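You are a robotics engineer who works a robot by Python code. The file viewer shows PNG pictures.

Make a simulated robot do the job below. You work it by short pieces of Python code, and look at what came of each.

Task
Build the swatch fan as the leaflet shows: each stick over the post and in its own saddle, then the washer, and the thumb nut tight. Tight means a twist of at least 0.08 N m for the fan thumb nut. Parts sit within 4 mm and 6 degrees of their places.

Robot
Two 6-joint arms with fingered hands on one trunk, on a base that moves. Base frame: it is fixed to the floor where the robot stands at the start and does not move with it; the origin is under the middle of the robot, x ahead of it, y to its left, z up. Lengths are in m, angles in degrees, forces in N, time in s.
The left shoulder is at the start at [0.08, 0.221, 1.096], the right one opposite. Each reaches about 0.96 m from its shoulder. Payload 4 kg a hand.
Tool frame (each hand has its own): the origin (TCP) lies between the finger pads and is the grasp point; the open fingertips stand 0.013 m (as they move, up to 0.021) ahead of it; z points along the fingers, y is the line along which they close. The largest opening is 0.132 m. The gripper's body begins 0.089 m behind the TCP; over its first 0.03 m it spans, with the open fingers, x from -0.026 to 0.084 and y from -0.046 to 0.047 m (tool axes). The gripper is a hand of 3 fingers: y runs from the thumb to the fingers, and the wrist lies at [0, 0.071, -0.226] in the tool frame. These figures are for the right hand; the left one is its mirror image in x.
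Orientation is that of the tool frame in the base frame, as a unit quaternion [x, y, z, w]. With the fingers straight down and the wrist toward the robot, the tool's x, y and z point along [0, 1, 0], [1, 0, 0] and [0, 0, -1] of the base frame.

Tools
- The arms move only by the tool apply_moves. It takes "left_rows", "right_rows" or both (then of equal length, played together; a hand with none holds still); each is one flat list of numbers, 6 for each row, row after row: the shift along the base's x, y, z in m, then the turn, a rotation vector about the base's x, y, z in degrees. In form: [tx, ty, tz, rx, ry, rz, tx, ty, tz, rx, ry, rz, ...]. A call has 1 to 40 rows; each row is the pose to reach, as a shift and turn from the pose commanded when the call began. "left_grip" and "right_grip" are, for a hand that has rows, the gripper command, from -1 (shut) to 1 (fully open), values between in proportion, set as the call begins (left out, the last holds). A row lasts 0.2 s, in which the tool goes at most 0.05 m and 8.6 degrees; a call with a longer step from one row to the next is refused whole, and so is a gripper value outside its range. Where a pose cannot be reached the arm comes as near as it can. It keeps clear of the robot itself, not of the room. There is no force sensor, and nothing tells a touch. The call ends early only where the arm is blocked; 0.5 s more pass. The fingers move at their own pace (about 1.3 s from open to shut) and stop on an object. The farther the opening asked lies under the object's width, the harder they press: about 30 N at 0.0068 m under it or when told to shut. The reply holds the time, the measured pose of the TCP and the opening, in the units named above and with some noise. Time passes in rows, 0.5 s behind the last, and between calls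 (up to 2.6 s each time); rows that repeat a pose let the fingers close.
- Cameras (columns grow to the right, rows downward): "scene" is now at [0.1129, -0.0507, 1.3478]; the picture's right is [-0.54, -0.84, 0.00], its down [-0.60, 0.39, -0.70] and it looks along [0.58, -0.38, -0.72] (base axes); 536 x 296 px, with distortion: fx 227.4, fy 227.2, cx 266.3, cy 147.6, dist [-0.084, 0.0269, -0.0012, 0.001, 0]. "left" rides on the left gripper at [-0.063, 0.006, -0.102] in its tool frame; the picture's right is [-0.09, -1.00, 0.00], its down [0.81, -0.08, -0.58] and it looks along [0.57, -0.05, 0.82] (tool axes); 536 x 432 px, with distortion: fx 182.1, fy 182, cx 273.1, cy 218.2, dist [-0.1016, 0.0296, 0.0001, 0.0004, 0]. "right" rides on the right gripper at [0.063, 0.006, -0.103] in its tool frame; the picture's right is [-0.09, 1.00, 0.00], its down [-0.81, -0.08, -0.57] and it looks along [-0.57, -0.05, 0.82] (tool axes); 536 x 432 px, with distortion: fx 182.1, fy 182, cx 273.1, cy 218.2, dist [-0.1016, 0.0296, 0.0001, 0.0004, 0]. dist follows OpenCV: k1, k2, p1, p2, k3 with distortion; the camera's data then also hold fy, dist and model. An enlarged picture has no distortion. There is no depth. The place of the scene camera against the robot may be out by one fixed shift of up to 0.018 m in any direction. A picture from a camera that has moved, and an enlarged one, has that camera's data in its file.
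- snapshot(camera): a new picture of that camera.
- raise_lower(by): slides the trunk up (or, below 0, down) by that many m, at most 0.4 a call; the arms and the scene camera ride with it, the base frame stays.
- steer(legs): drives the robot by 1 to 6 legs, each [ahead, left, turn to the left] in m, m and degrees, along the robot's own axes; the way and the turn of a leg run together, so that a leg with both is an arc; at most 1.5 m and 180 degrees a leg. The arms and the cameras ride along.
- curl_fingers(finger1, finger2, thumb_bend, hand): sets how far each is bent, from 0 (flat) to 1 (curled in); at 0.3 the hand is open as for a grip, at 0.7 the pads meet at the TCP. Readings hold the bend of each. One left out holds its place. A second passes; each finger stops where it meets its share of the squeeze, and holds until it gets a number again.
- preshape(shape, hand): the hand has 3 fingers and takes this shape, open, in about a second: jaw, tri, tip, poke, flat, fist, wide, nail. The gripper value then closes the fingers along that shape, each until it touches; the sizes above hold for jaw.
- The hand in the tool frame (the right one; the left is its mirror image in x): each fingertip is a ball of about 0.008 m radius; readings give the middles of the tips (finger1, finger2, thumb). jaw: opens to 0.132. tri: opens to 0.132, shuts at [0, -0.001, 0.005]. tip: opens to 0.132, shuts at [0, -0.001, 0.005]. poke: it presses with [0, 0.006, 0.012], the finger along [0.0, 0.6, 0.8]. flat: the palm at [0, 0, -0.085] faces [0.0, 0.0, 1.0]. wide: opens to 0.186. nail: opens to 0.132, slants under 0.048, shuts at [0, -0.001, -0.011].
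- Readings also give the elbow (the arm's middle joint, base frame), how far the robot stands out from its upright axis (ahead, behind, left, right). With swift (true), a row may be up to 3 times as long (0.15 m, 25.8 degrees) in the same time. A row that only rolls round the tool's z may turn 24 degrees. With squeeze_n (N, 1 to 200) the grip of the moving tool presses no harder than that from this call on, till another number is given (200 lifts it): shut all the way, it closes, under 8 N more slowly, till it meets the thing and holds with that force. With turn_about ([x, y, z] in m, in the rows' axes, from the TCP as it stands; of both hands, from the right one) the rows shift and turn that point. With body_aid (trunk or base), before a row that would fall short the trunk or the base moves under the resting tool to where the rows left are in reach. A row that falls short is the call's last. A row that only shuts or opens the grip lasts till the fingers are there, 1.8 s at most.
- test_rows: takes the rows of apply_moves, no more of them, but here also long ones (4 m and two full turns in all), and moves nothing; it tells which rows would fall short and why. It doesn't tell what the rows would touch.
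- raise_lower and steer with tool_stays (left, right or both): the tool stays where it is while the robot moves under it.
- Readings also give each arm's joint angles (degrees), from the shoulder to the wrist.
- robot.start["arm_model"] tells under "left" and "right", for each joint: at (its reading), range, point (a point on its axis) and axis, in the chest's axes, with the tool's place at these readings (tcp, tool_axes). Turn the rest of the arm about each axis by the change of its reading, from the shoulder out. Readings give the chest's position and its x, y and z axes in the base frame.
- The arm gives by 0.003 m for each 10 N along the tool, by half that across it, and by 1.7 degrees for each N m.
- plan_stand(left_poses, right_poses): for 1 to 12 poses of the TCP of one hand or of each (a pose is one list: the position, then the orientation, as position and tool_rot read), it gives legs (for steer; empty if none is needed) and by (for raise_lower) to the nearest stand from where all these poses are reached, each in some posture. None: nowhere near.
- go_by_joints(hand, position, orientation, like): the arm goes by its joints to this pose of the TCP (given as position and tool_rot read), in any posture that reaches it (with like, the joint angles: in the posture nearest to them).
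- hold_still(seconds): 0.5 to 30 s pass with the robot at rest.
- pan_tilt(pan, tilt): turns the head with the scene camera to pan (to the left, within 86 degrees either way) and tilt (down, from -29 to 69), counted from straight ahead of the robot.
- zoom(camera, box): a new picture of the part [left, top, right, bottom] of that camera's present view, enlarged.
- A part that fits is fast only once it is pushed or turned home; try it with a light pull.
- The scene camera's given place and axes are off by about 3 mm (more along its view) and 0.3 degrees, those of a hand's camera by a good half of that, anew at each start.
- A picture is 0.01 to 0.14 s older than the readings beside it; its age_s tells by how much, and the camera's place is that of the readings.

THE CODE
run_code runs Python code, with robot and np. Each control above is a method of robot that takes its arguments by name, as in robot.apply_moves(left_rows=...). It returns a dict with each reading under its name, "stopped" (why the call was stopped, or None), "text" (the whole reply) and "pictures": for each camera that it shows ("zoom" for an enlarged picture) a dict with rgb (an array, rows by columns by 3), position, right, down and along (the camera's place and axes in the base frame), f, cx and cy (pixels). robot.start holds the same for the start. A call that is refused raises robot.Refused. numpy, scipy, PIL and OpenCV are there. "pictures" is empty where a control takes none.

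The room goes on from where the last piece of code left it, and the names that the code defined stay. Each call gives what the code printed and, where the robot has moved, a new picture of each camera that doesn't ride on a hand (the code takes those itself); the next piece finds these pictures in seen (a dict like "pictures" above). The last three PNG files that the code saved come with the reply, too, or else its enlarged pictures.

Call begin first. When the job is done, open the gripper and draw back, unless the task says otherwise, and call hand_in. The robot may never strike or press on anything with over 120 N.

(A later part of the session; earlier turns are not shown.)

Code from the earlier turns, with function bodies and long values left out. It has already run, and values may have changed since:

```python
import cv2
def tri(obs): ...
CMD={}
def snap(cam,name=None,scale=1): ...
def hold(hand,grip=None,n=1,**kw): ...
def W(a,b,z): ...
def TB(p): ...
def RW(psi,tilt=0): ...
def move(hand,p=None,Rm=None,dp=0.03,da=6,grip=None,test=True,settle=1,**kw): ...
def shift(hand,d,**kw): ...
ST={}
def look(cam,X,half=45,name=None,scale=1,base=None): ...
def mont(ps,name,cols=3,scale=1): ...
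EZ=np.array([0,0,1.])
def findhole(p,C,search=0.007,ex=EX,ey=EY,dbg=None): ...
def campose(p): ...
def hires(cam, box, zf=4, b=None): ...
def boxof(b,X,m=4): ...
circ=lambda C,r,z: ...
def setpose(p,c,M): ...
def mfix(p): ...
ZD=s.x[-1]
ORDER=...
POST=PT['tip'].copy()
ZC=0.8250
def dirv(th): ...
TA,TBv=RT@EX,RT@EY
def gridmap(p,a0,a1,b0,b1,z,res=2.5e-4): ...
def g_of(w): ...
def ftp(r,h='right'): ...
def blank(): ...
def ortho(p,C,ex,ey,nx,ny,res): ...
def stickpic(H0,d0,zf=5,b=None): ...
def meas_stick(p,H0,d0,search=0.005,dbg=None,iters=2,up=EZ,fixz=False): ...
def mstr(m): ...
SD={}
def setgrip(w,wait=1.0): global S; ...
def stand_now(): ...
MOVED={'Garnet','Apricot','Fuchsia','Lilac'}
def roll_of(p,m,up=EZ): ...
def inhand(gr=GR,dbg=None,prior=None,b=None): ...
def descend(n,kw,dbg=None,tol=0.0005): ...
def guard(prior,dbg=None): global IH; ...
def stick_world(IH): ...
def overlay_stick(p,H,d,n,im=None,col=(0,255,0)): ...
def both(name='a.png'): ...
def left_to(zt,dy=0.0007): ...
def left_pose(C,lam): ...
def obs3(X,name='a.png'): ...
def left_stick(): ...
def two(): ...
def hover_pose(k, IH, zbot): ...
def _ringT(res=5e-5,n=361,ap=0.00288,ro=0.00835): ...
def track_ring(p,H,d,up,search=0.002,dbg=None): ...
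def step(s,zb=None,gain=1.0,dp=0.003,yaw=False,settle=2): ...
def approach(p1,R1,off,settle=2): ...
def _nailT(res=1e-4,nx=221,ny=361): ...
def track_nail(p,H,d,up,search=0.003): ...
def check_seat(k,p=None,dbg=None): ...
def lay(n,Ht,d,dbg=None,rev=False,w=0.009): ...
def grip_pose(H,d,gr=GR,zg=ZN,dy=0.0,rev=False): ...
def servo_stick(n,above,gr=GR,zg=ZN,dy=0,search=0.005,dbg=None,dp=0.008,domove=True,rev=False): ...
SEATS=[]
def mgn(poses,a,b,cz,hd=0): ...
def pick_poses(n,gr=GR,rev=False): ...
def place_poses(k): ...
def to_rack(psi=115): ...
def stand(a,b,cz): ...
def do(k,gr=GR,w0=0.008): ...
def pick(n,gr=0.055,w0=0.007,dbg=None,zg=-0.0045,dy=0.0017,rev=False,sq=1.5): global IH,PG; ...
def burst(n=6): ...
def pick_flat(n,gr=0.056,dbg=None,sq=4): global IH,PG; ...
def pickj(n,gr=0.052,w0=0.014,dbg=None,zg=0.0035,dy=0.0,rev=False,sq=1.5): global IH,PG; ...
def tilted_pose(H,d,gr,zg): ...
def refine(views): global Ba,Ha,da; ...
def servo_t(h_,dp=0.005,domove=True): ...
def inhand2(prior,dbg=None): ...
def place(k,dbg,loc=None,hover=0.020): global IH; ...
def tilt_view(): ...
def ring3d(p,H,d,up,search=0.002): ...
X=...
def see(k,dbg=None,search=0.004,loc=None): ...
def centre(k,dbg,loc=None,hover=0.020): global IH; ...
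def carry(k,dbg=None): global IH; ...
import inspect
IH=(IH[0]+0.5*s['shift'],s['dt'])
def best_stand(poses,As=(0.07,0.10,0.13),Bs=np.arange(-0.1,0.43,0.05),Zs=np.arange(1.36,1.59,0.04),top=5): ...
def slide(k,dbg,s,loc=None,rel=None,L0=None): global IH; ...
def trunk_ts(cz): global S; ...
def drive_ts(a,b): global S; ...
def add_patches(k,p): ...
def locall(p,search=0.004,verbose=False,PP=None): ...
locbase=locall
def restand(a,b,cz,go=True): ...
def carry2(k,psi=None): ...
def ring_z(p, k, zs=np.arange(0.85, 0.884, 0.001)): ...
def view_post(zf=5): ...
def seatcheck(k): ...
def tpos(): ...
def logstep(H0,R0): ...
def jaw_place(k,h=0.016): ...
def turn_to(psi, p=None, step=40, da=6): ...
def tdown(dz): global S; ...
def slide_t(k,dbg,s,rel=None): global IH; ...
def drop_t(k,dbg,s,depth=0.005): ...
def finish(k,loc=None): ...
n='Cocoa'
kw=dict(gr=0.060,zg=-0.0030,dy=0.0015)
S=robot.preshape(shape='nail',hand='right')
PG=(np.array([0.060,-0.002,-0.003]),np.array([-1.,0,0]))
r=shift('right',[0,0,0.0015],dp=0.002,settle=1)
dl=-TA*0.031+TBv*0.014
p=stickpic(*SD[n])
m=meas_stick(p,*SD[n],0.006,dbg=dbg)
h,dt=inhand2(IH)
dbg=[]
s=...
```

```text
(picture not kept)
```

```python
def step(k,s,dz,dbg,g=0.4,dp=0.0012):
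    move('right',CMD['right'][0]+s['e']*g-EZ*dz,dp=dp,settle=1); s1=see(k,dbg); print('    ',ftp(S)); return s1
def fine(s1,s): return s1['dL']-s['dL']>-0.0013 and np.abs(s1['shift']).max()<0.002 and s1['sc2']>0.6 and s1['sc']>0.6 and abs(s1['roll'])<9
dbg=[]
s1=step(15,s,0.0045,dbg)
if fine(s1,s):
    s2=step(15,s1,0.004,dbg)
    if fine(s2,s): finish(15)
mont(dbg,'a.png',2,0.5); blank()
```

```text
n66 sh [0. 0.] sc 1.4 1.2 dL -0.2 roll 2| e [ 0.12 -0.38] tip -2.6 tcp 24.2 yaw -0.1
     w 5.1 gap 7.3 [[11.7, 11.7, 5.5], [-11.6, 11.7, 4.9], [-0.4, -11.9, 4.8]][0.68, 0.68, 0.69]
  n68 sh [0.3 0.8] sc 0.7 0.3 dL -0.7 roll nan| e [-0.81 -0.57] tip -5.7 tcp 20.6 yaw 0.3
     w 0.0 gap -4.6 [[11.8, 6.0, 4.4], [-12.1, 6.6, 5.2], [0.3, -5.4, 4.1]][0.71, 0.71, 0.7]
at 2179 s; pictures: scene, a.png, n.png
```

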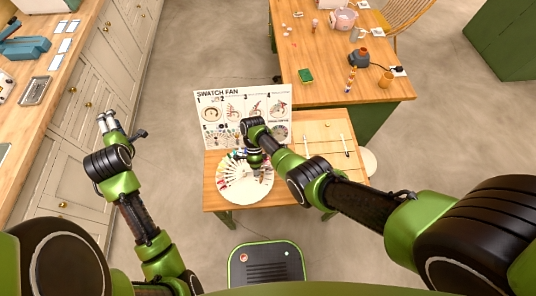

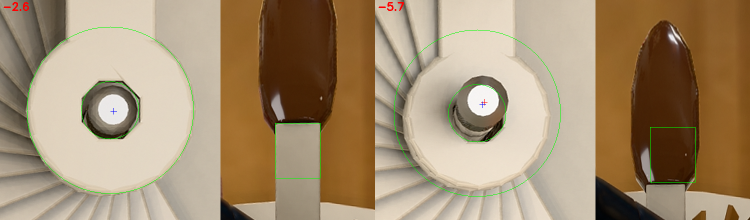

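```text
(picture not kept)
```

```python
move('right',CMD['right'][0]*[1,1,0]+EZ*0.903,dp=0.005)
p=seatcheck(15); blank()
```

```text
seat check Cocoa: ring off [0.05 0.1 ] nail off [-0.9 -0.6] sc 0.92 1.13
at 2182 s; pictures: scene, b.png, n.png
```

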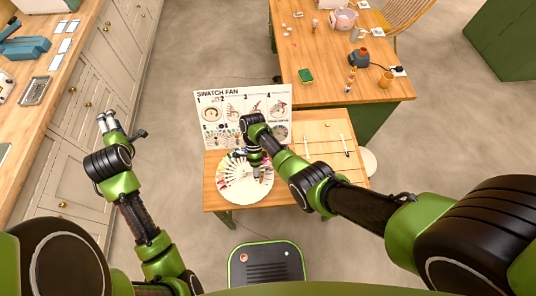

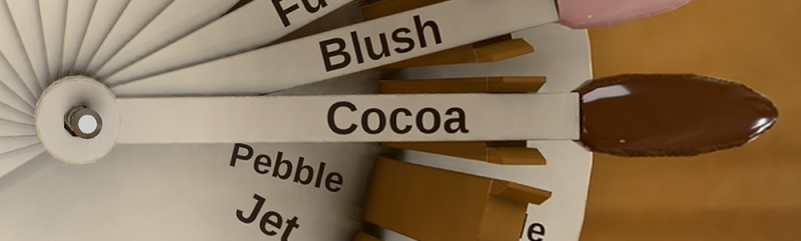

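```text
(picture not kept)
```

```python
SEATS.append(p); print(add_patches(15,p)); ST.pop('Cocoa',None)
def stackview(name='a.png',zc=0.855,res=8e-5,h=900):
    b=snap('right'); q=mfix(hires('right',boxof(b,circ(POST,0.10,ZD)+[POST]),5,b)); q2,n=locbase(q,0.005); print('n',n); q2=q2 or q
    z=setpose(look('right',np.r_[POST[:2],zc],40,base=mfix(b)),*campose(q2))
    v=POST-np.array(q2['position']); v[2]=0; v/=np.linalg.norm(v); ex=np.cross(v,EZ)
    o=ortho(z,np.r_[POST[:2],zc]-v*0.0084,ex,EZ,500,h,res)
    for k_ in range(0,19):
        y=int(round((h-1)/2-(ZC+0.0025*k_-zc)/res)); cv2.line(o,(230,y),(245,y),(255,0,0),1); cv2.putText(o,str(k_),(205,y+4),0,0.35,(255,0,0),1)
    print('elev',np.degrees(np.arctan2(q2['position'][2]-zc,np.linalg.norm((POST-q2['position'])[:2]))))
    return o,z
move('right',W(0.56,-0.08,0.903),RW(-35)); move('right',W(0.58,-0.13,0.88),RW(-50),settle=2)
o,z=stackview(); mont([o,z],'a.png',2); blank()
```

```text
10
n 15
elev 40.653971083041824
at 2185 s; pictures: scene, a.png, n.png
```

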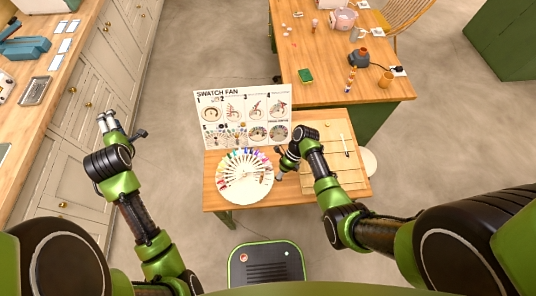

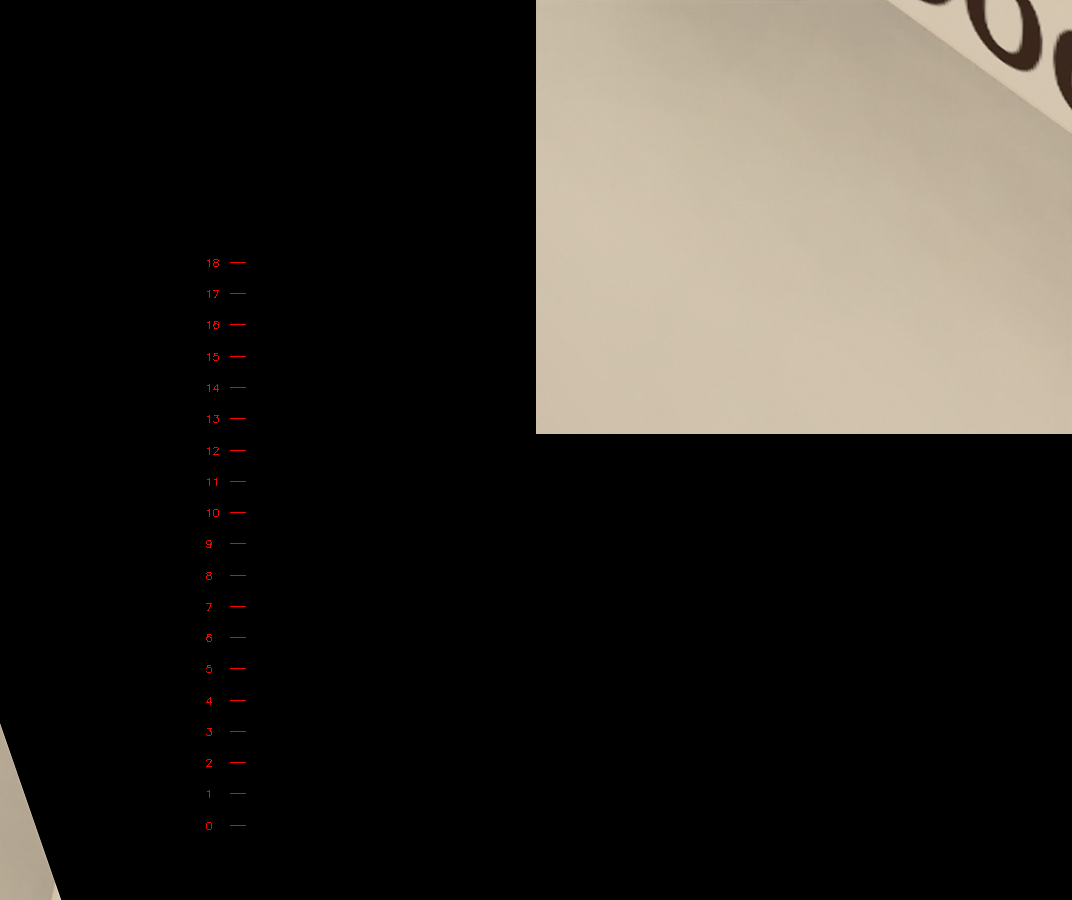

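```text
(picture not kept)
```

```python
move('right',W(0.62,-0.27,0.858),RW(-50),grip=g_of(0.03))
print([round(mgn([(W(0.62,-0.27,0.858),RW(ps_))],*stand_now()[:2],S['chest position'][2]),1) for ps_ in range(-50,91,20)])
turn_to(90)
restand(0.128,0.03,1.44)
move('right',W(0.58,-0.16,0.915),RW(100),grip=g_of(0.08)); move('right',W(0.53,0.056,0.915),RW(110),settle=2)
o,z=stackview(); mont([o,z],'a.png',2); blank()
```

```text
[np.float64(13.9), np.float64(10.1), np.float64(8.7), np.float64(9.2), np.float64(11.8), np.float64(16.9), np.float64(21.4), np.float64(24.4)]
  margins trunk first 16, drive first 19
  stand [0.127 0.027 0.4  ] tcp [ 0.6194 -0.2707  0.8584]
  chest [0.133, -0.0182, 1.441] tcp [ 0.619  -0.2706  0.8588]
TEST right hand would fall short: row 5, 6, 7, 8, 9, 10 (row 5: joint 5 at its end (1 is at the shoulder); short by 0.019 m and 1.0 degrees; the last pose is in reach with the trunk moved by 0.05 m; with body_aid the robot looks for a place from which the rows are in reach)
right fingertips at the last pose, as now bent (base frame): [[0.505, -0.089, 0.909], [0.529, -0.09, 0.909], [0.515, -0.186, 0.911]]
Traceback (most recent call last):
  File "code193", line 5, in <module>
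    move('right',W(0.58,-0.16,0.915),RW(100),grip=g_of(0.08)); move('right',W(0.53,0.056,0.915),RW(110),settle=2)
                                                               ~~~~^^^^^^^^^^^^^^^^^^^^^^^^^^^^^^^^^^^^^^^^^^^^^^
  File "code21", line 8, in move
    return play(hand,ps,grip=grip,test=test,chunk=25 if da>4 else 40,**kw)
  File "code11", line 11, in play
    print('TEST',t['text']); raise RuntimeError('not reachable')
                             ^^^^^^^^^^^^^^^^^^^^^^^^^^^^^^^^^^^
RuntimeError: not reachable
at 2197 s; pictures: scene
```

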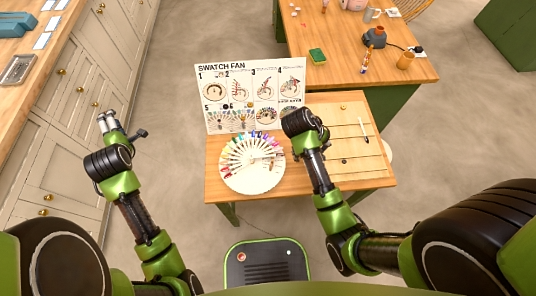

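```python
pv=np.r_[POST[:2],0.908]+dirv(220)*0.06
print(mgn([(pv,RW(130))],*stand_now()[:2],S['chest position'][2]))
move('right',W(0.56,-0.12,0.912),RW(120)); move('right',pv,RW(130),settle=2)
o,z=stackview(); mont([o,z],'a.png',2); blank()
```

```text
11.868095573908107
n 105
elev 52.74254418975868
at 2200 s; pictures: scene, a.png, n.png
```

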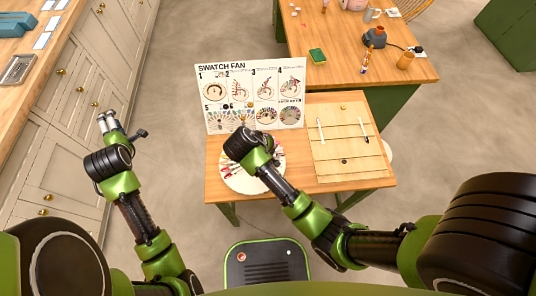

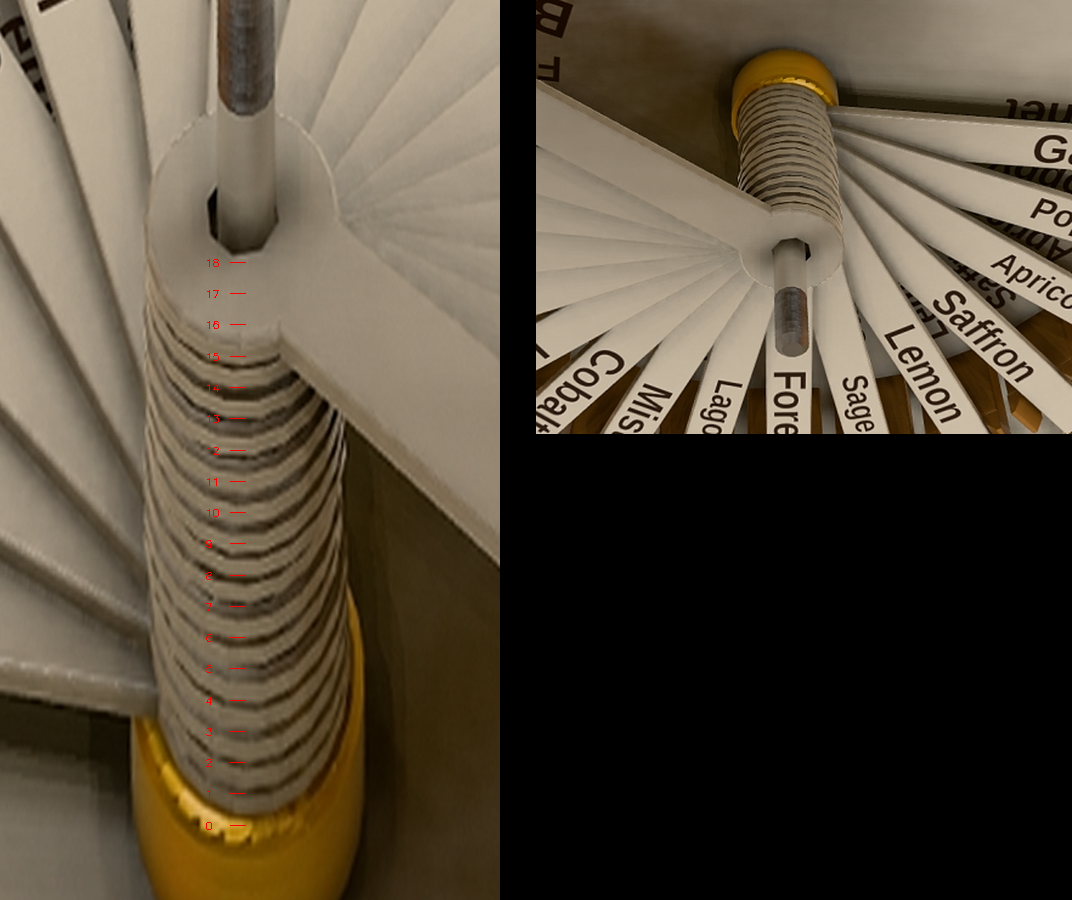

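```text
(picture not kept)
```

```python
dbg=[]
move('right',W(0.56,-0.12,0.912),RW(120),grip=g_of(0.02)); move('right',W(0.68,-0.25,0.88),RW(92))
pickj('Pebble',gr=0.053,w0=0.014,dbg=dbg)
mont(dbg,'a.png',1,0.5); blank()
for st in((0.125,-0.03,1.58),(0.125,-0.06,1.57),(0.125,-0.09,1.55),(0.125,-0.01,1.585)):
    print(st,mgn([hover_pose(16,IH,POST[2]+z_) for z_ in(0.012,-0.006)],*st),mgn([(W(0.58,-0.16,0.885),RW(-60)),(W(0.56,-0.08,0.903),RW(-35))],*st))
```

```text
H [ 0.6724 -0.249   0.8185] th 0.15 L 94.09 w 8.89 hd 6.01 n 79 off -0.02 sc 84 | err tool [0.55 0.28 0.04] rot [0.15 0.08 0.04]
  w 5.9 gap 6.3 [[11.7, 11.0, 5.2], [-11.4, 11.6, 5.2], [-0.3, -11.3, 4.4]][0.68, 0.68, 0.68]
  in hand: hole [53.28 -2.94  3.92] yaw 2.65 roll 1.5 w 9.00 hd 6.05 n 61 off 0.01
(0.125, -0.03, 1.58) 11.938804306349908 9.294503639977222
(0.125, -0.06, 1.57) 11.453911803692112 10.16504475935767
(0.125, -0.09, 1.55) 11.774388678971196 9.675760559702155
(0.125, -0.01, 1.585) 11.002743363859679 8.534946265450372
at 2218 s; pictures: scene, a.png, n.png
```

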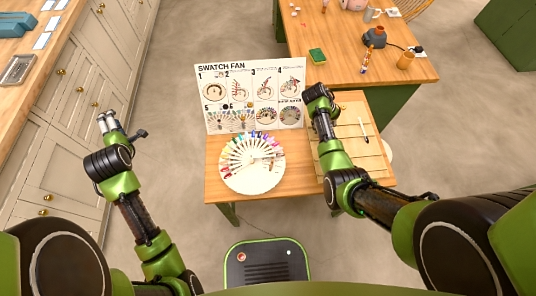

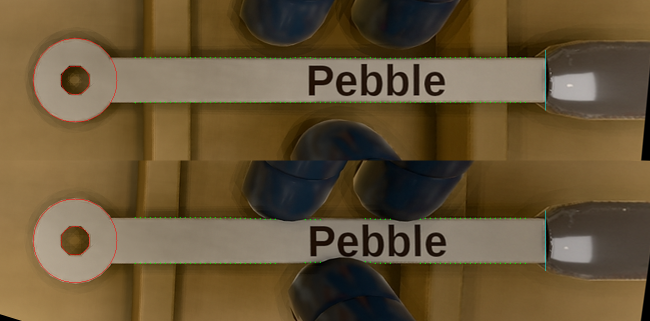

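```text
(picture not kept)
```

```python
shift('right',[0,0,0.012],dp=0.008)
move('right',W(0.62,-0.27,0.855),RW(88),dp=0.02,da=5); inhand2(IH)
restand(0.127,-0.02,1.584)
turn_to(-55,da=5); h,dt=inhand2(IH); assert abs(h[2]-IH[0][2])<0.0012
print(mgn([hover_pose(16,IH,POST[2]+z_) for z_ in(0.012,-0.006)],*stand_now()[:2],S['chest position'][2]))
move('right',W(0.58,-0.16,0.888),RW(-60),dp=0.02,da=5,squeeze_n=1.5); move('right',W(0.56,-0.08,0.903),RW(-35),dp=0.02,da=5)
dbg=[]
try: s=centre(16,dbg,hover=0.012); print(S['right_joint angles'],ftp(S))
finally: mont(dbg or [np.zeros((8,8,3))],'a.png',2,0.5); blank()
```

```text
in hand2 [53.34 -2.94  3.86] yaw 2.71 sc 1.42 1.15
  margins trunk first 23, drive first 14
  chest [0.1324, -0.0198, 1.5836] tcp [ 0.6219 -0.269   0.8535]
  stand [ 0.124 -0.019  0.3  ] tcp [ 0.6222 -0.2687  0.854 ]
  in hand2 [53.2  -3.06  4.2 ] yaw 2.77 sc 1.41 1.19
11.559291416407277
  n66 sh [ 0.1 -0.1] sc 1.4 1.2 dL -0.1 roll 2| e [-2.02  1.18] tip 11.2 tcp 36.7 yaw -0.5
  n61 sh [-0.  0.] sc 1.4 1.2 dL -0.2 roll 2| e [0.83 0.43] tip 1.7 tcp 27.1 yaw 0.1
  n61 sh [0. 0.] sc 1.4 1.2 dL -0.2 roll 2| e [ 0.37 -0.23] tip 1.7 tcp 27.3 yaw 0.1
[-25.6, 23.6, 0.0, 49.6, 26.9, -103.0, 42.9] w 6.0 gap 6.3 [[11.7, 11.0, 5.2], [-11.4, 11.6, 5.2], [-0.3, -11.3, 4.4]][0.68, 0.68, 0.68]
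at 2240 s; pictures: scene, a.png, n.png
```

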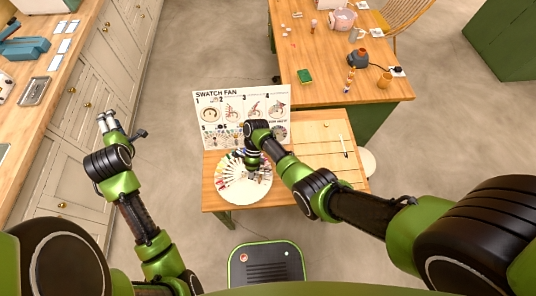

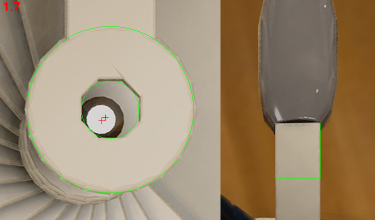

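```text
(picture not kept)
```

```python
def finish(k,loc=None):
    setgrip(0.013,0.5); shift('right',[0,0,0.012],dp=0.003); move('right',CMD['right'][0]*[1,1,0]+EZ*0.903,dp=0.015)
    p=seatcheck(k); SEATS.append(p); print('  patches',add_patches(k,p)); ST.pop(ORDER[k],None)
dbg=[]
s1=step(16,s,0.0045,dbg)
if fine(s1,s):
    s2=step(16,s1,0.004,dbg)
    if fine(s2,s): finish(16)
mont(dbg,'a.png',2,0.5); blank()
```

```text
n59 sh [-0.  0.] sc 1.4 1.2 dL -0.2 roll 2| e [0.25 0.04] tip -2.7 tcp 22.9 yaw 0.2
     w 6.0 gap 6.3 [[11.7, 11.0, 5.2], [-11.4, 11.6, 5.2], [-0.3, -11.3, 4.4]][0.68, 0.68, 0.68]
  n60 sh [0.7 0.5] sc 0.7 0.2 dL 4.3 roll nan| e [0.43 0.26] tip -11.3 tcp 18.8 yaw -1.5
     w 0.4 gap -4.6 [[11.7, 5.3, 4.4], [-12.4, 5.6, 4.9], [-0.4, -6.3, 3.8]][0.71, 0.71, 0.7]
at 2243 s; pictures: scene, a.png, n.png
```

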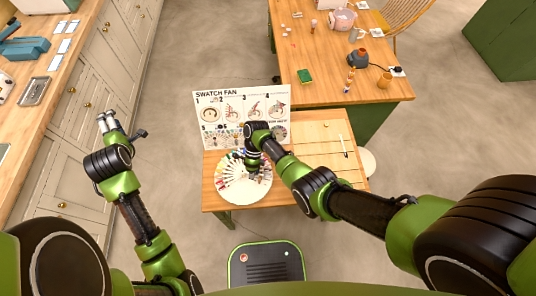

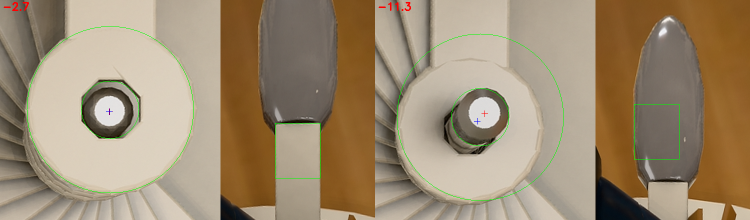

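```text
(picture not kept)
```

```python
move('right',CMD['right'][0]*[1,1,0]+EZ*0.903,dp=0.005)
p=seatcheck(16); blank()
```

```text
seat check Pebble: ring off [-0.3  -0.15] nail off [ 0.8 -0.5] sc 0.96 1.12
at 2246 s; pictures: scene, b.png, n.png
```

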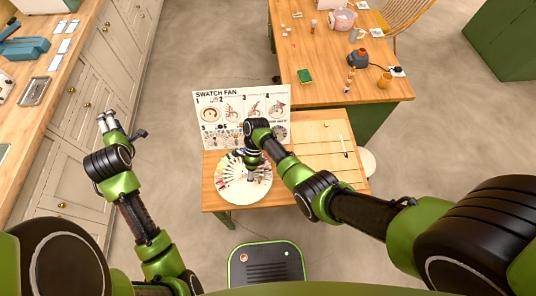

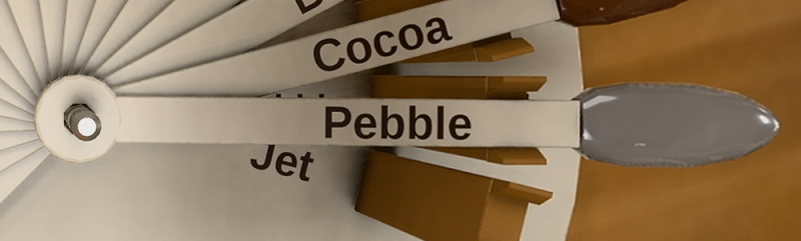

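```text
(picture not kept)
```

```python
SEATS.append(p); print(add_patches(16,p)); ST.pop('Pebble',None)
dbg=[]
move('right',W(0.56,-0.08,0.903),RW(-35),grip=g_of(0.02)); move('right',W(0.58,-0.16,0.89),RW(-60)); move('right',W(0.60,-0.29,0.865),RW(-90))
restand(0.125,-0.08,1.44); print(mgn(pick_poses('Jet',0.055),*stand_now()[:2],S['chest position'][2]))
pickj('Jet',gr=0.054,w0=0.014,dbg=dbg)
mont(dbg,'a.png',1,0.5); blank()
for st in((0.125,-0.08,1.55),(0.125,-0.08,1.565),(0.125,-0.08,1.58),(0.125,-0.03,1.585)):
    print(st,mgn([hover_pose(17,IH,POST[2]+z_) for z_ in(0.012,-0.006)],*st),mgn([(W(0.58,-0.16,0.885),RW(-60)),(W(0.56,-0.08,0.903),RW(-35))],*st))
```

```text
10
  margins trunk first 7, drive first 12
  stand [ 0.129 -0.079  0.7  ] tcp [ 0.5987 -0.2879  0.8652]
  chest [0.0949, -0.1194, 1.4395] tcp [ 0.5988 -0.2883  0.8657]
14.626971512872032
  H [ 0.7819 -0.4383  0.8185] th -179.26 L 94.11 w 8.87 hd 6.11 n 79 off -0.02 sc 119 | err tool [ 0.62 -0.9   0.28] rot [0.21 0.26 0.11]
  w 7.2 gap 7.6 [[12.5, 12.5, 4.6], [-12.8, 12.1, 4.7], [0.5, -11.6, 3.6]][0.68, 0.68, 0.68]
  in hand: hole [54.52  0.38  3.68] yaw -0.60 roll 1.3 w 8.90 hd 6.10 n 65 off 0.05
(0.125, -0.08, 1.55) 14.679884773927114 8.820955833472695
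(0.125, -0.08, 1.565) 14.726407408614985 11.078425899316656
(0.125, -0.08, 1.58) 11.580013395787713 13.423031270396606
(0.125, -0.03, 1.585) 15.900900253953836 10.092512239536546
at 2270 s; pictures: scene, a.png, n.png
```

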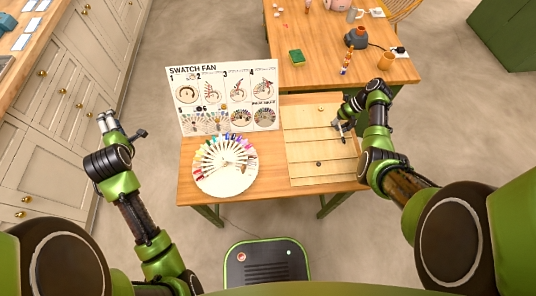

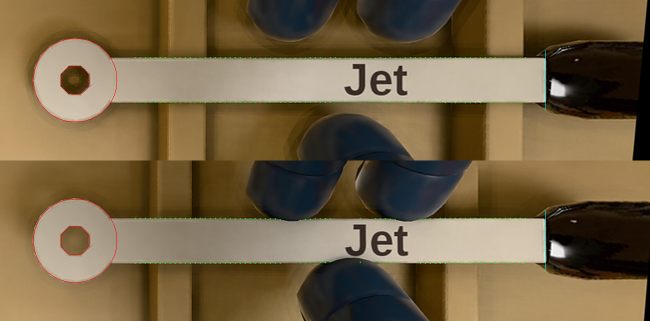

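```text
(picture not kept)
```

```python
shift('right',[0,0,0.012],dp=0.008)
move('right',W(0.58,-0.27,0.855),RW(-85),dp=0.02,da=5); inhand2(IH)
trunk_ts(1.56); h,dt=inhand2(IH); assert abs(h[2]-IH[0][2])<0.0012
move('right',W(0.57,-0.17,0.89),RW(-65),dp=0.02,da=5); move('right',W(0.55,-0.08,0.903),RW(-42),dp=0.02,da=5)
dbg=[]
try: s=centre(17,dbg,hover=0.012); print(S['right_joint angles'],ftp(S))
finally: mont(dbg or [np.zeros((8,8,3))],'a.png',2,0.5); blank()
```

```text
in hand2 [54.67  0.39  3.63] yaw -0.60 sc 1.42 1.29
  chest [0.0951, -0.1197, 1.5611] tcp [ 0.5799 -0.2721  0.8533]
  in hand2 [54.73  0.39  3.57] yaw -0.60 sc 1.42 1.26
  n69 sh [0.3 0.1] sc 1.4 1.3 dL -0.1 roll 1| e [-1.35 -0.37] tip 11.5 tcp 34.1 yaw -0.2
  n61 sh [-0.1 -0.1] sc 1.4 1.2 dL -0.1 roll 1| e [-0.58  0.11] tip 2.2 tcp 24.9 yaw 0.2
  n59 sh [-0.  0.] sc 1.4 1.2 dL -0.2 roll 1| e [-0.14  0.21] tip 1.6 tcp 24.2 yaw 0.2
[-31.8, 23.4, 0.0, 53.9, 34.4, -98.0, 59.1] w 7.2 gap 7.6 [[12.5, 12.5, 4.6], [-12.8, 12.1, 4.7], [0.5, -11.6, 3.6]][0.68, 0.68, 0.68]
at 2284 s; pictures: scene, a.png, n.png
```

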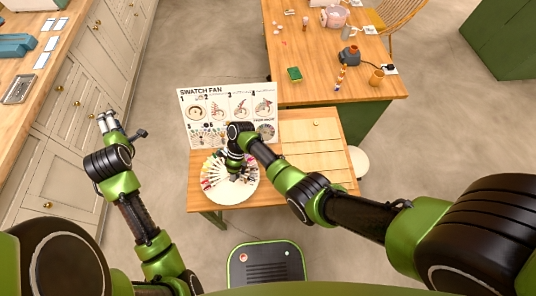

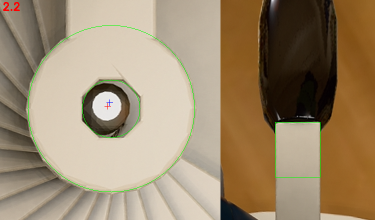

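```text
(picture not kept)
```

```python
dbg=[]
s1=step(17,s,0.004,dbg)
if fine(s1,s):
    s2=step(17,s1,0.0028,dbg)
    if fine(s2,s): finish(17)
    elif S['right_gripper_width']<0.003:
        move('right',CMD['right'][0]*[1,1,0]+EZ*0.903,dp=0.005); p=seatcheck(17)
mont(dbg,'a.png',2,0.5); blank()
```

```text
n58 sh [0. 0.] sc 1.4 1.2 dL -0.2 roll 1| e [0.23 0.36] tip -2.4 tcp 20.3 yaw 0.2
     w 7.2 gap 7.6 [[12.5, 12.5, 4.6], [-12.8, 12.1, 4.7], [0.5, -11.6, 3.6]][0.68, 0.68, 0.68]
  n58 sh [0.9 0.8] sc 0.8 0.3 dL 3.5 roll nan| e [ 0.03 -0.12] tip -9.2 tcp 17.1 yaw -1.9
     w 0.0 gap -5.0 [[11.7, 5.9, 5.1], [-11.7, 5.9, 5.2], [0.6, -5.4, 3.9]][0.71, 0.71, 0.7]
  seat check Jet: ring off [-0.05 -0.35] nail off [-0.8 -0.5] sc 1.04 1.26
at 2290 s; pictures: scene, b.png, a.png, n.png
```

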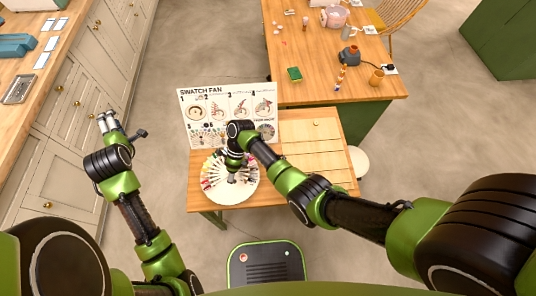

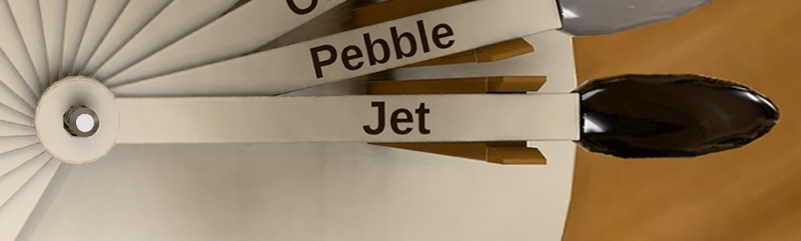

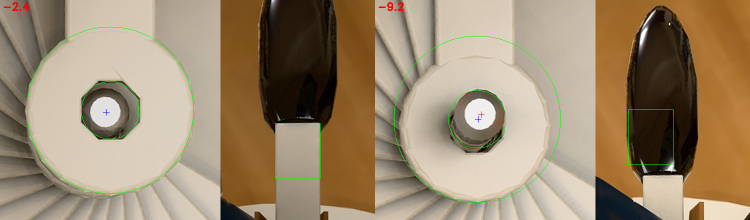

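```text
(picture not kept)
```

```python
SEATS.append(p); print(add_patches(17,p)); ST.pop('Jet',None)
move('right',W(0.55,-0.08,0.905),RW(-42),grip=g_of(0.03)); move('right',W(0.57,-0.17,0.895),RW(-65)); move('right',W(0.62,-0.29,0.862),RW(-60))
restand(0.127,0.03,1.575); turn_to(90); restand(0.127,0.03,1.42)
b=snap('scene'); mont([b],'s.png',1,1.5)
q=hires('scene',boxof(b,[W(0.76,-0.19,0.80),W(0.76,0.25,0.80),W(0.91,-0.19,1.07),W(0.91,0.25,1.07)]),6,b); mont([q],'a.png',1,1.6); blank()
```

```text
5
  margins trunk first 13, drive first 10
  chest [0.0955, -0.1192, 1.573] tcp [ 0.6211 -0.2897  0.8619]
  stand [0.124 0.029 0.7  ] tcp [ 0.6218 -0.2914  0.8628]
  margins trunk first 18, drive first 18
  chest [0.134, -0.0179, 1.4219] tcp [ 0.6223 -0.2911  0.8628]
at 2308 s; pictures: scene, s.png, a.png, n.png
```

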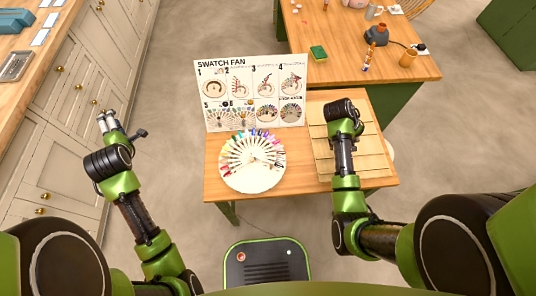

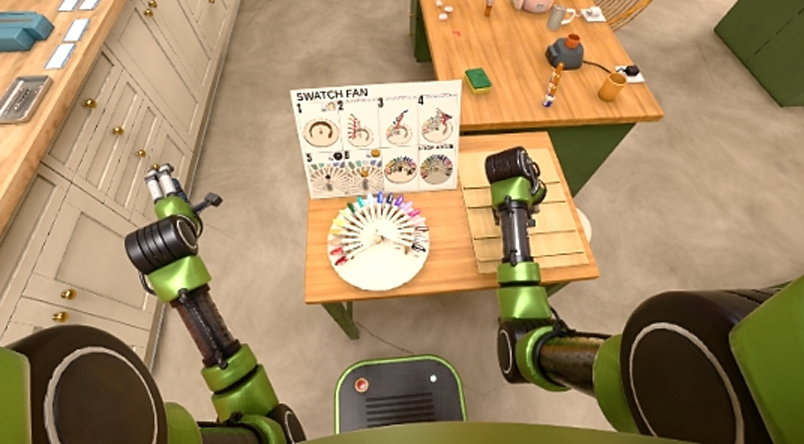

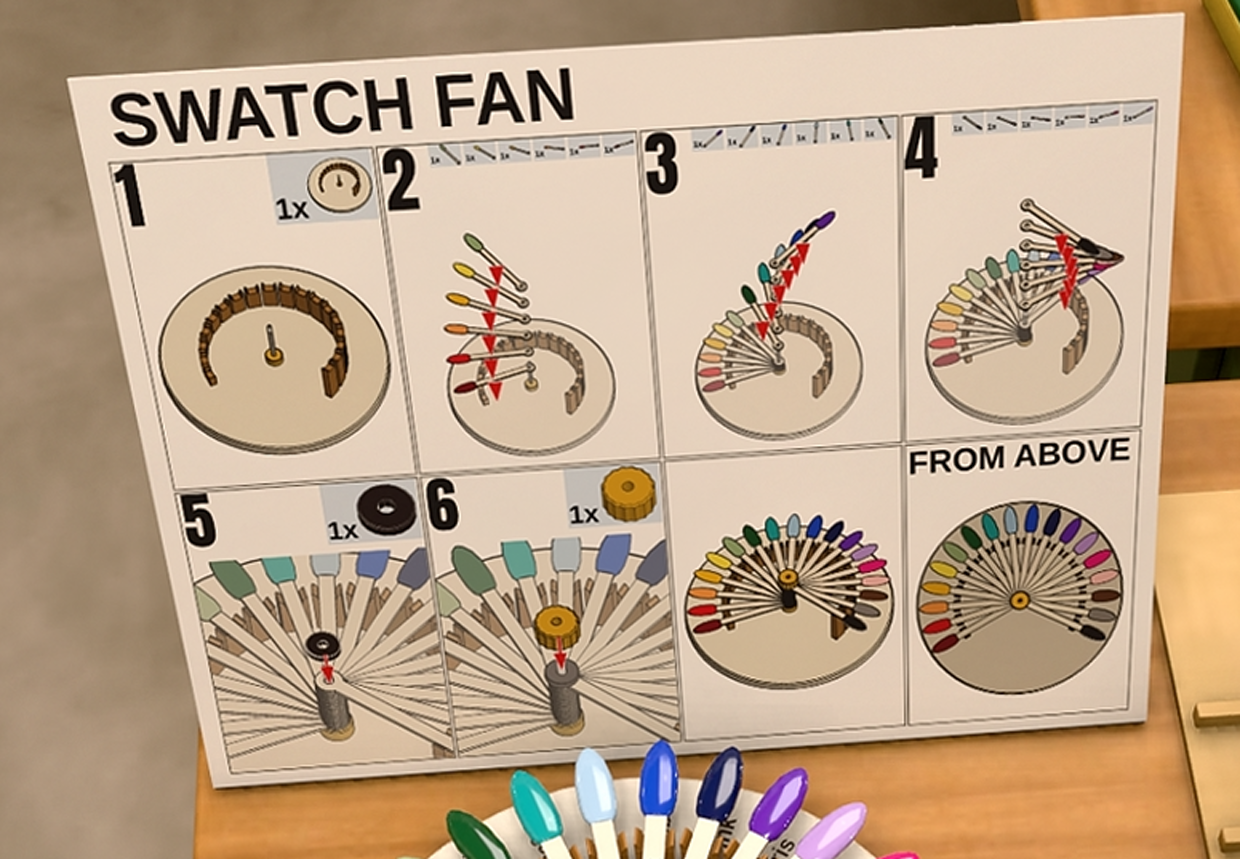

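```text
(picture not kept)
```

```python
def objpic(X,half=36):
    b=mfix(snap('right')); return mfix(look('right',X,half,base=b))
WA=W(0.581,-0.322,0.8096); NU=W(0.853,-0.384,0.815); WP=[];NP=[]
setgrip(0.07,0.5)
for da in(0.063,-0.03):
    move('right',W(0.581+da,-0.322,0.845),RW(90),settle=3); WP.append(objpic(WA))
restand(0.124,0.029,1.37)
for da in(0.03,-0.05):
    move('right',W(0.853+da,-0.384,0.86),RW(90),settle=3); NP.append(objpic(NU))
mont(WP+NP,'a.png',2); blank()
```

```text
margins trunk first 16, drive first 16
  chest [0.1329, -0.0189, 1.3696] tcp [ 0.5511 -0.3228  0.846 ]
TEST right hand would fall short: row 12, 13, 14, 15 (row 12: the arm is stretched; short by 0.018 m and 0.0 degrees; the last pose is in reach with the trunk moved by -0.05 m; with body_aid the robot looks for a place from which the rows are in reach)
right fingertips at the last pose, as now bent (base frame): [[0.69, -0.629, 0.854], [0.712, -0.639, 0.854], [0.67, -0.715, 0.856]]
Traceback (most recent call last):
  File "code203", line 9, in <module>
    move('right',W(0.853+da,-0.384,0.86),RW(90),settle=3); NP.append(objpic(NU))
    ~~~~^^^^^^^^^^^^^^^^^^^^^^^^^^^^^^^^^^^^^^^^^^^^^^^^^
  File "code21", line 8, in move
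    return play(hand,ps,grip=grip,test=test,chunk=25 if da>4 else 40,**kw)
  File "code11", line 11, in play
    print('TEST',t['text']); raise RuntimeError('not reachable')
                             ^^^^^^^^^^^^^^^^^^^^^^^^^^^^^^^^^^^
RuntimeError: not reachable
at 2313 s; pictures: scene, 7997_zoom.png, 8001_zoom.png
```

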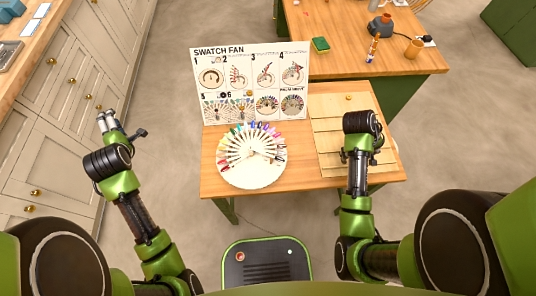

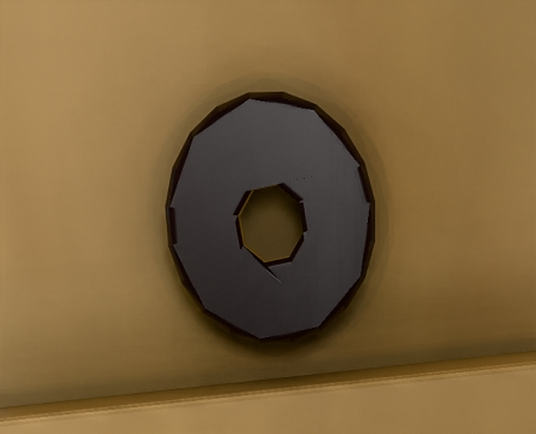

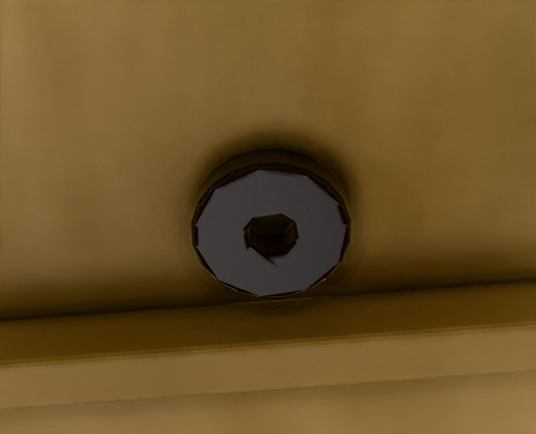

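```python
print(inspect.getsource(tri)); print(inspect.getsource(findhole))
X=tri([(WP[0],(271.5,222)),(WP[1],(271,233))]) if True else None
print(X)
```

```text
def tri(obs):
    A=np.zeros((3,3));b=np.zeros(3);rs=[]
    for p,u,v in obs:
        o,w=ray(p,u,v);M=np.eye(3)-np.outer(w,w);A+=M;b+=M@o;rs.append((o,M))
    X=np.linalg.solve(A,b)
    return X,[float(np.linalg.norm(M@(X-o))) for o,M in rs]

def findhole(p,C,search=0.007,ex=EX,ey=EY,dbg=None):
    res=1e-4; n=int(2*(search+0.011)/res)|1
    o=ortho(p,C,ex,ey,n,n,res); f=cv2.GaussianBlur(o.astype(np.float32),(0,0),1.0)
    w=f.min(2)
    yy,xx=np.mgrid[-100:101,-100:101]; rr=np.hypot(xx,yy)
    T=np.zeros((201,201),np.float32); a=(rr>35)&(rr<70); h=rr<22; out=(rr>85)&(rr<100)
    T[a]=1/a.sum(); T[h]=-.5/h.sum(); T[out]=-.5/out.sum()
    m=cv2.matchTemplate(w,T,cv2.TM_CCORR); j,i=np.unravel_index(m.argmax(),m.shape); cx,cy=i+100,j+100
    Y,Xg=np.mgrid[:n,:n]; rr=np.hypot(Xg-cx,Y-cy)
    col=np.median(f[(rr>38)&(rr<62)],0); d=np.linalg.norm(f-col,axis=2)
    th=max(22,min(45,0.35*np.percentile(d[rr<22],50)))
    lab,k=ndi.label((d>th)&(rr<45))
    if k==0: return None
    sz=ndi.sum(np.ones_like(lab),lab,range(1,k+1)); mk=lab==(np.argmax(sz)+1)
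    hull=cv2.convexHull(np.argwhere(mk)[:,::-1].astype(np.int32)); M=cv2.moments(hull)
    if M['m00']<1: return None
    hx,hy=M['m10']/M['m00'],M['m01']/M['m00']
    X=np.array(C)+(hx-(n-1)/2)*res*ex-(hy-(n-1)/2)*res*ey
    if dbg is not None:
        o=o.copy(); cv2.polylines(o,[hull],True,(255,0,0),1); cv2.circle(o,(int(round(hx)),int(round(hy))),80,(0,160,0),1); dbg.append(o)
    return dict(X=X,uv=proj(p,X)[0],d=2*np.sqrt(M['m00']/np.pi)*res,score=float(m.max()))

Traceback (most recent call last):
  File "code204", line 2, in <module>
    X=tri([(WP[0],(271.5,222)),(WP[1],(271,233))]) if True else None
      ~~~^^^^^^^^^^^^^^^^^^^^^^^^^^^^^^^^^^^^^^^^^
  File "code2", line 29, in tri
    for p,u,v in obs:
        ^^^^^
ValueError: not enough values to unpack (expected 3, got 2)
at 2313 s; pictures: none, as the robot has not moved
```

```python
X,e=tri([(WP[0],271.5,222),(WP[1],271,233)]); print(TB(X),e)
ims=[]
for p in WP:
    o=ortho(p,X,-TBv,TA,501,501,6e-5); cv2.circle(o,(250,250),int(0.01/6e-5),(0,255,0),1); cv2.circle(o,(250,250),int(0.003/6e-5),(0,255,0),1)
    ims.append(np.clip(o.astype(float)*1.8,0,255)); print(TB(p['position']))
mont(ims,'a.png',2); blank()
```

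```text
[ 0.5808 -0.3216  0.8133] [1.3098287702379995e-05, 1.3098287702458383e-05]
[ 0.5797 -0.3161  0.9466]
[ 0.4901 -0.3164  0.9498]
at 2313 s; pictures: a.png, n.png
```

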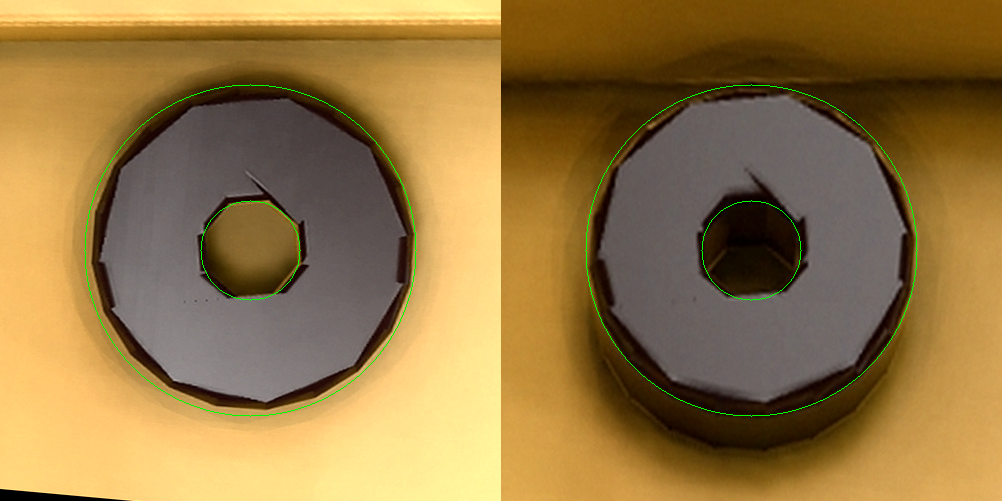

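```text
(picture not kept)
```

```python
WA=W(0.5808,-0.3216,0.8105)
Rm=RW(103); move('right',W(0.575,-0.30,0.86),Rm,grip=g_of(0.035),settle=3,squeeze_n=10); setgrip(0.035,1.0); print(ftp(S))
th=np.array(S['right_fingertips'][2]); tp=WA-TA*0.001-Rm@(th*[1,1,0]); tp[2]=0.834
move('right',tp,Rm,dp=0.008,settle=3); print(TB(S['right_position']),TB(tp))
def wview(X=None,half=50):
    p=objpic(WA if X is None else X,half); o=gridmap(p,0.545,0.605,-0.35,-0.29,0.8105,1.5e-4); return np.clip(o*1.4,0,255),p
o,p=wview(); mont([o,p],'a.png',2); blank()
```

```text
w 34.8 gap 36.0 [[12.2, 26.1, 5.2], [-11.5, 25.8, 5.2], [-0.5, -26.4, 4.5]][0.59, 0.6, 0.6]
[ 0.5724 -0.2944  0.8338] [ 0.5734 -0.296   0.834 ]
at 2318 s; pictures: scene, a.png, n.png
```

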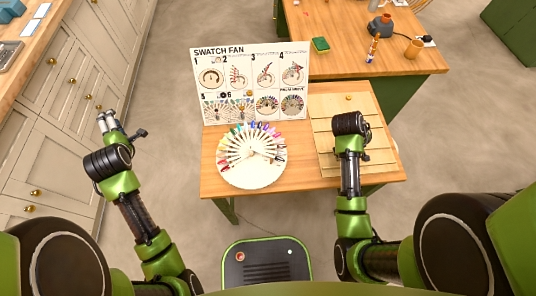

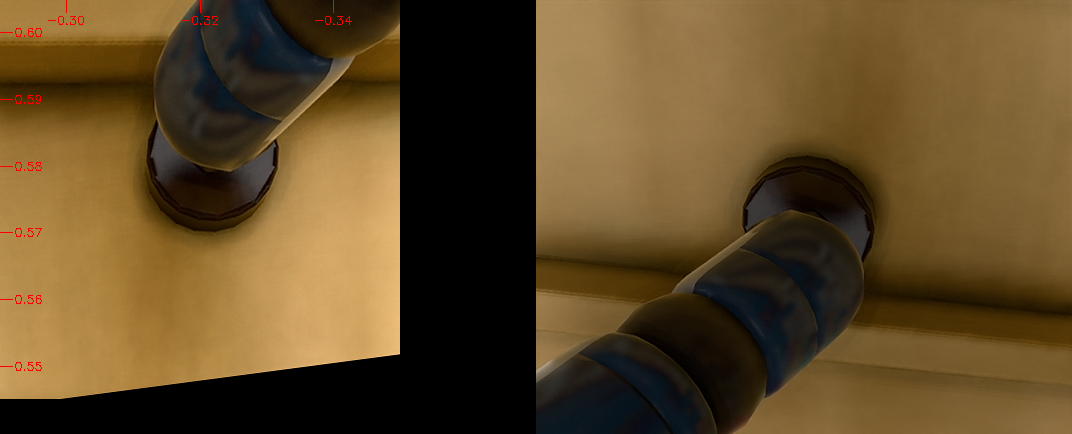

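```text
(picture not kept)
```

```python
shift('right',[0,0,-0.006],dp=0.002,settle=2); ims=[]
for i in range(5):
    print('cmd %.4f meas %.4f'%(CMD['right'][0][2],S['right_position'][2]),ftp(S))
    if i<4: shift('right',[0,0,-0.001],dp=0.002,settle=2)
o,p=wview(); mont([o,p],'a.png',2); blank()
```

```text
cmd 0.8280 meas 0.8294 w 34.8 gap 36.0 [[12.2, 26.1, 5.2], [-11.5, 25.8, 5.2], [-0.5, -26.4, 4.5]][0.59, 0.6, 0.6]
cmd 0.8270 meas 0.8277 w 34.8 gap 36.0 [[12.2, 26.1, 5.2], [-11.5, 25.8, 5.2], [-0.5, -26.4, 4.5]][0.59, 0.6, 0.6]
cmd 0.8260 meas 0.8269 w 34.8 gap 36.0 [[12.2, 26.1, 5.2], [-11.5, 25.8, 5.2], [-0.5, -26.4, 4.5]][0.59, 0.6, 0.6]
cmd 0.8250 meas 0.8267 w 34.8 gap 36.0 [[12.2, 26.1, 5.2], [-11.5, 25.8, 5.2], [-0.5, -26.4, 4.5]][0.59, 0.6, 0.6]
cmd 0.8240 meas 0.8248 w 35.4 gap 35.5 [[12.2, 26.1, 5.2], [-11.5, 25.8, 5.2], [-0.2, -25.8, 3.7]][0.59, 0.6, 0.59]
at 2323 s; pictures: scene, a.png, n.png
```

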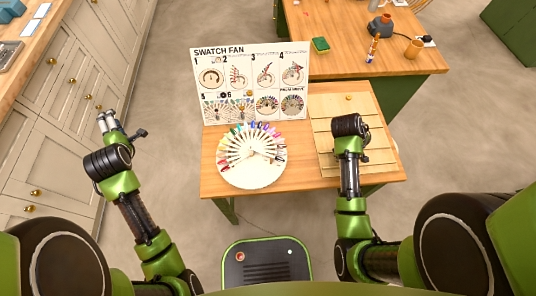

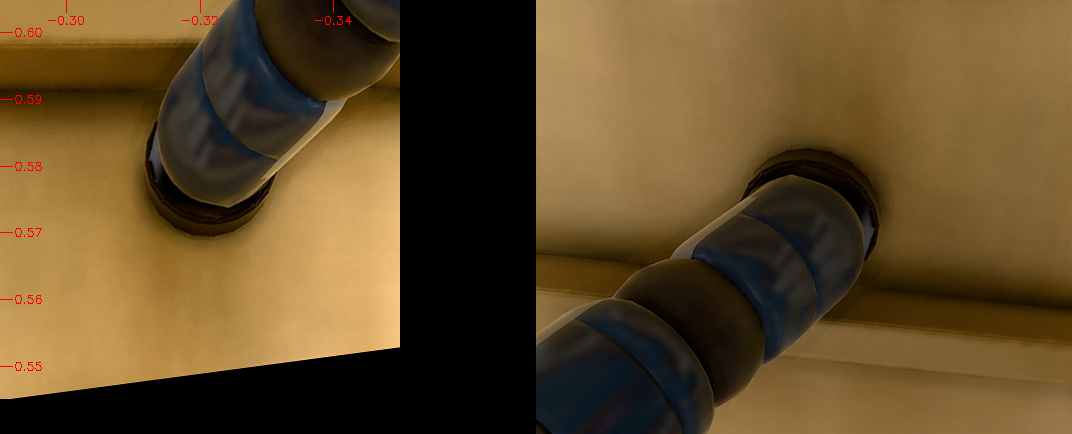

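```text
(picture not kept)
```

```python
move('right',CMD['right'][0]-TA*0.006-EZ*0.0004,dp=0.0015,settle=2); print('cmd %.4f meas %.4f'%(CMD['right'][0][2],S['right_position'][2]),ftp(S))
o,p=wview(); mont([o,p],'a.png',2); blank()
```

```text
cmd 0.8236 meas 0.8258 w 34.5 gap 35.5 [[12.2, 26.1, 5.2], [-11.5, 25.8, 5.2], [-0.2, -25.8, 3.7]][0.59, 0.6, 0.6]
at 2324 s; pictures: scene, a.png, n.png
```

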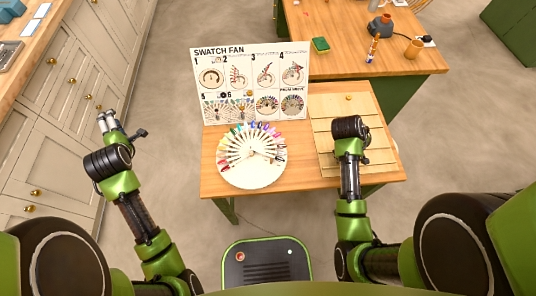

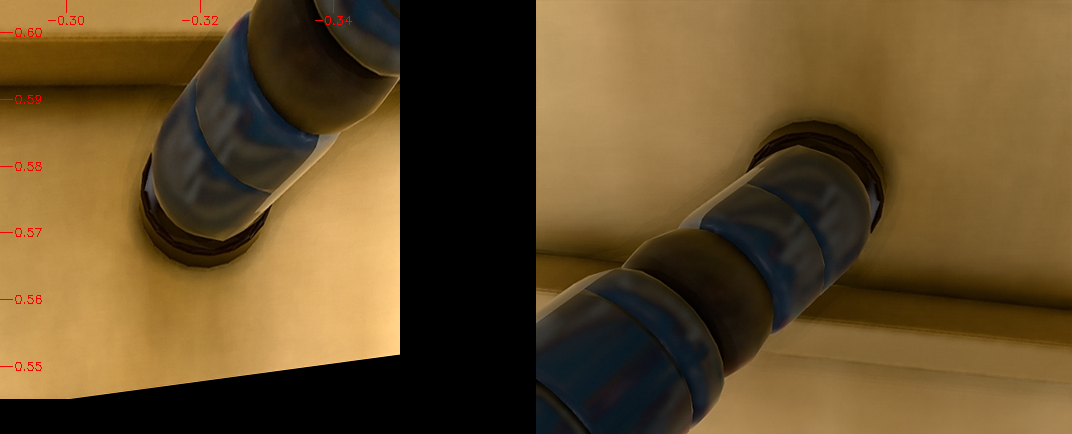

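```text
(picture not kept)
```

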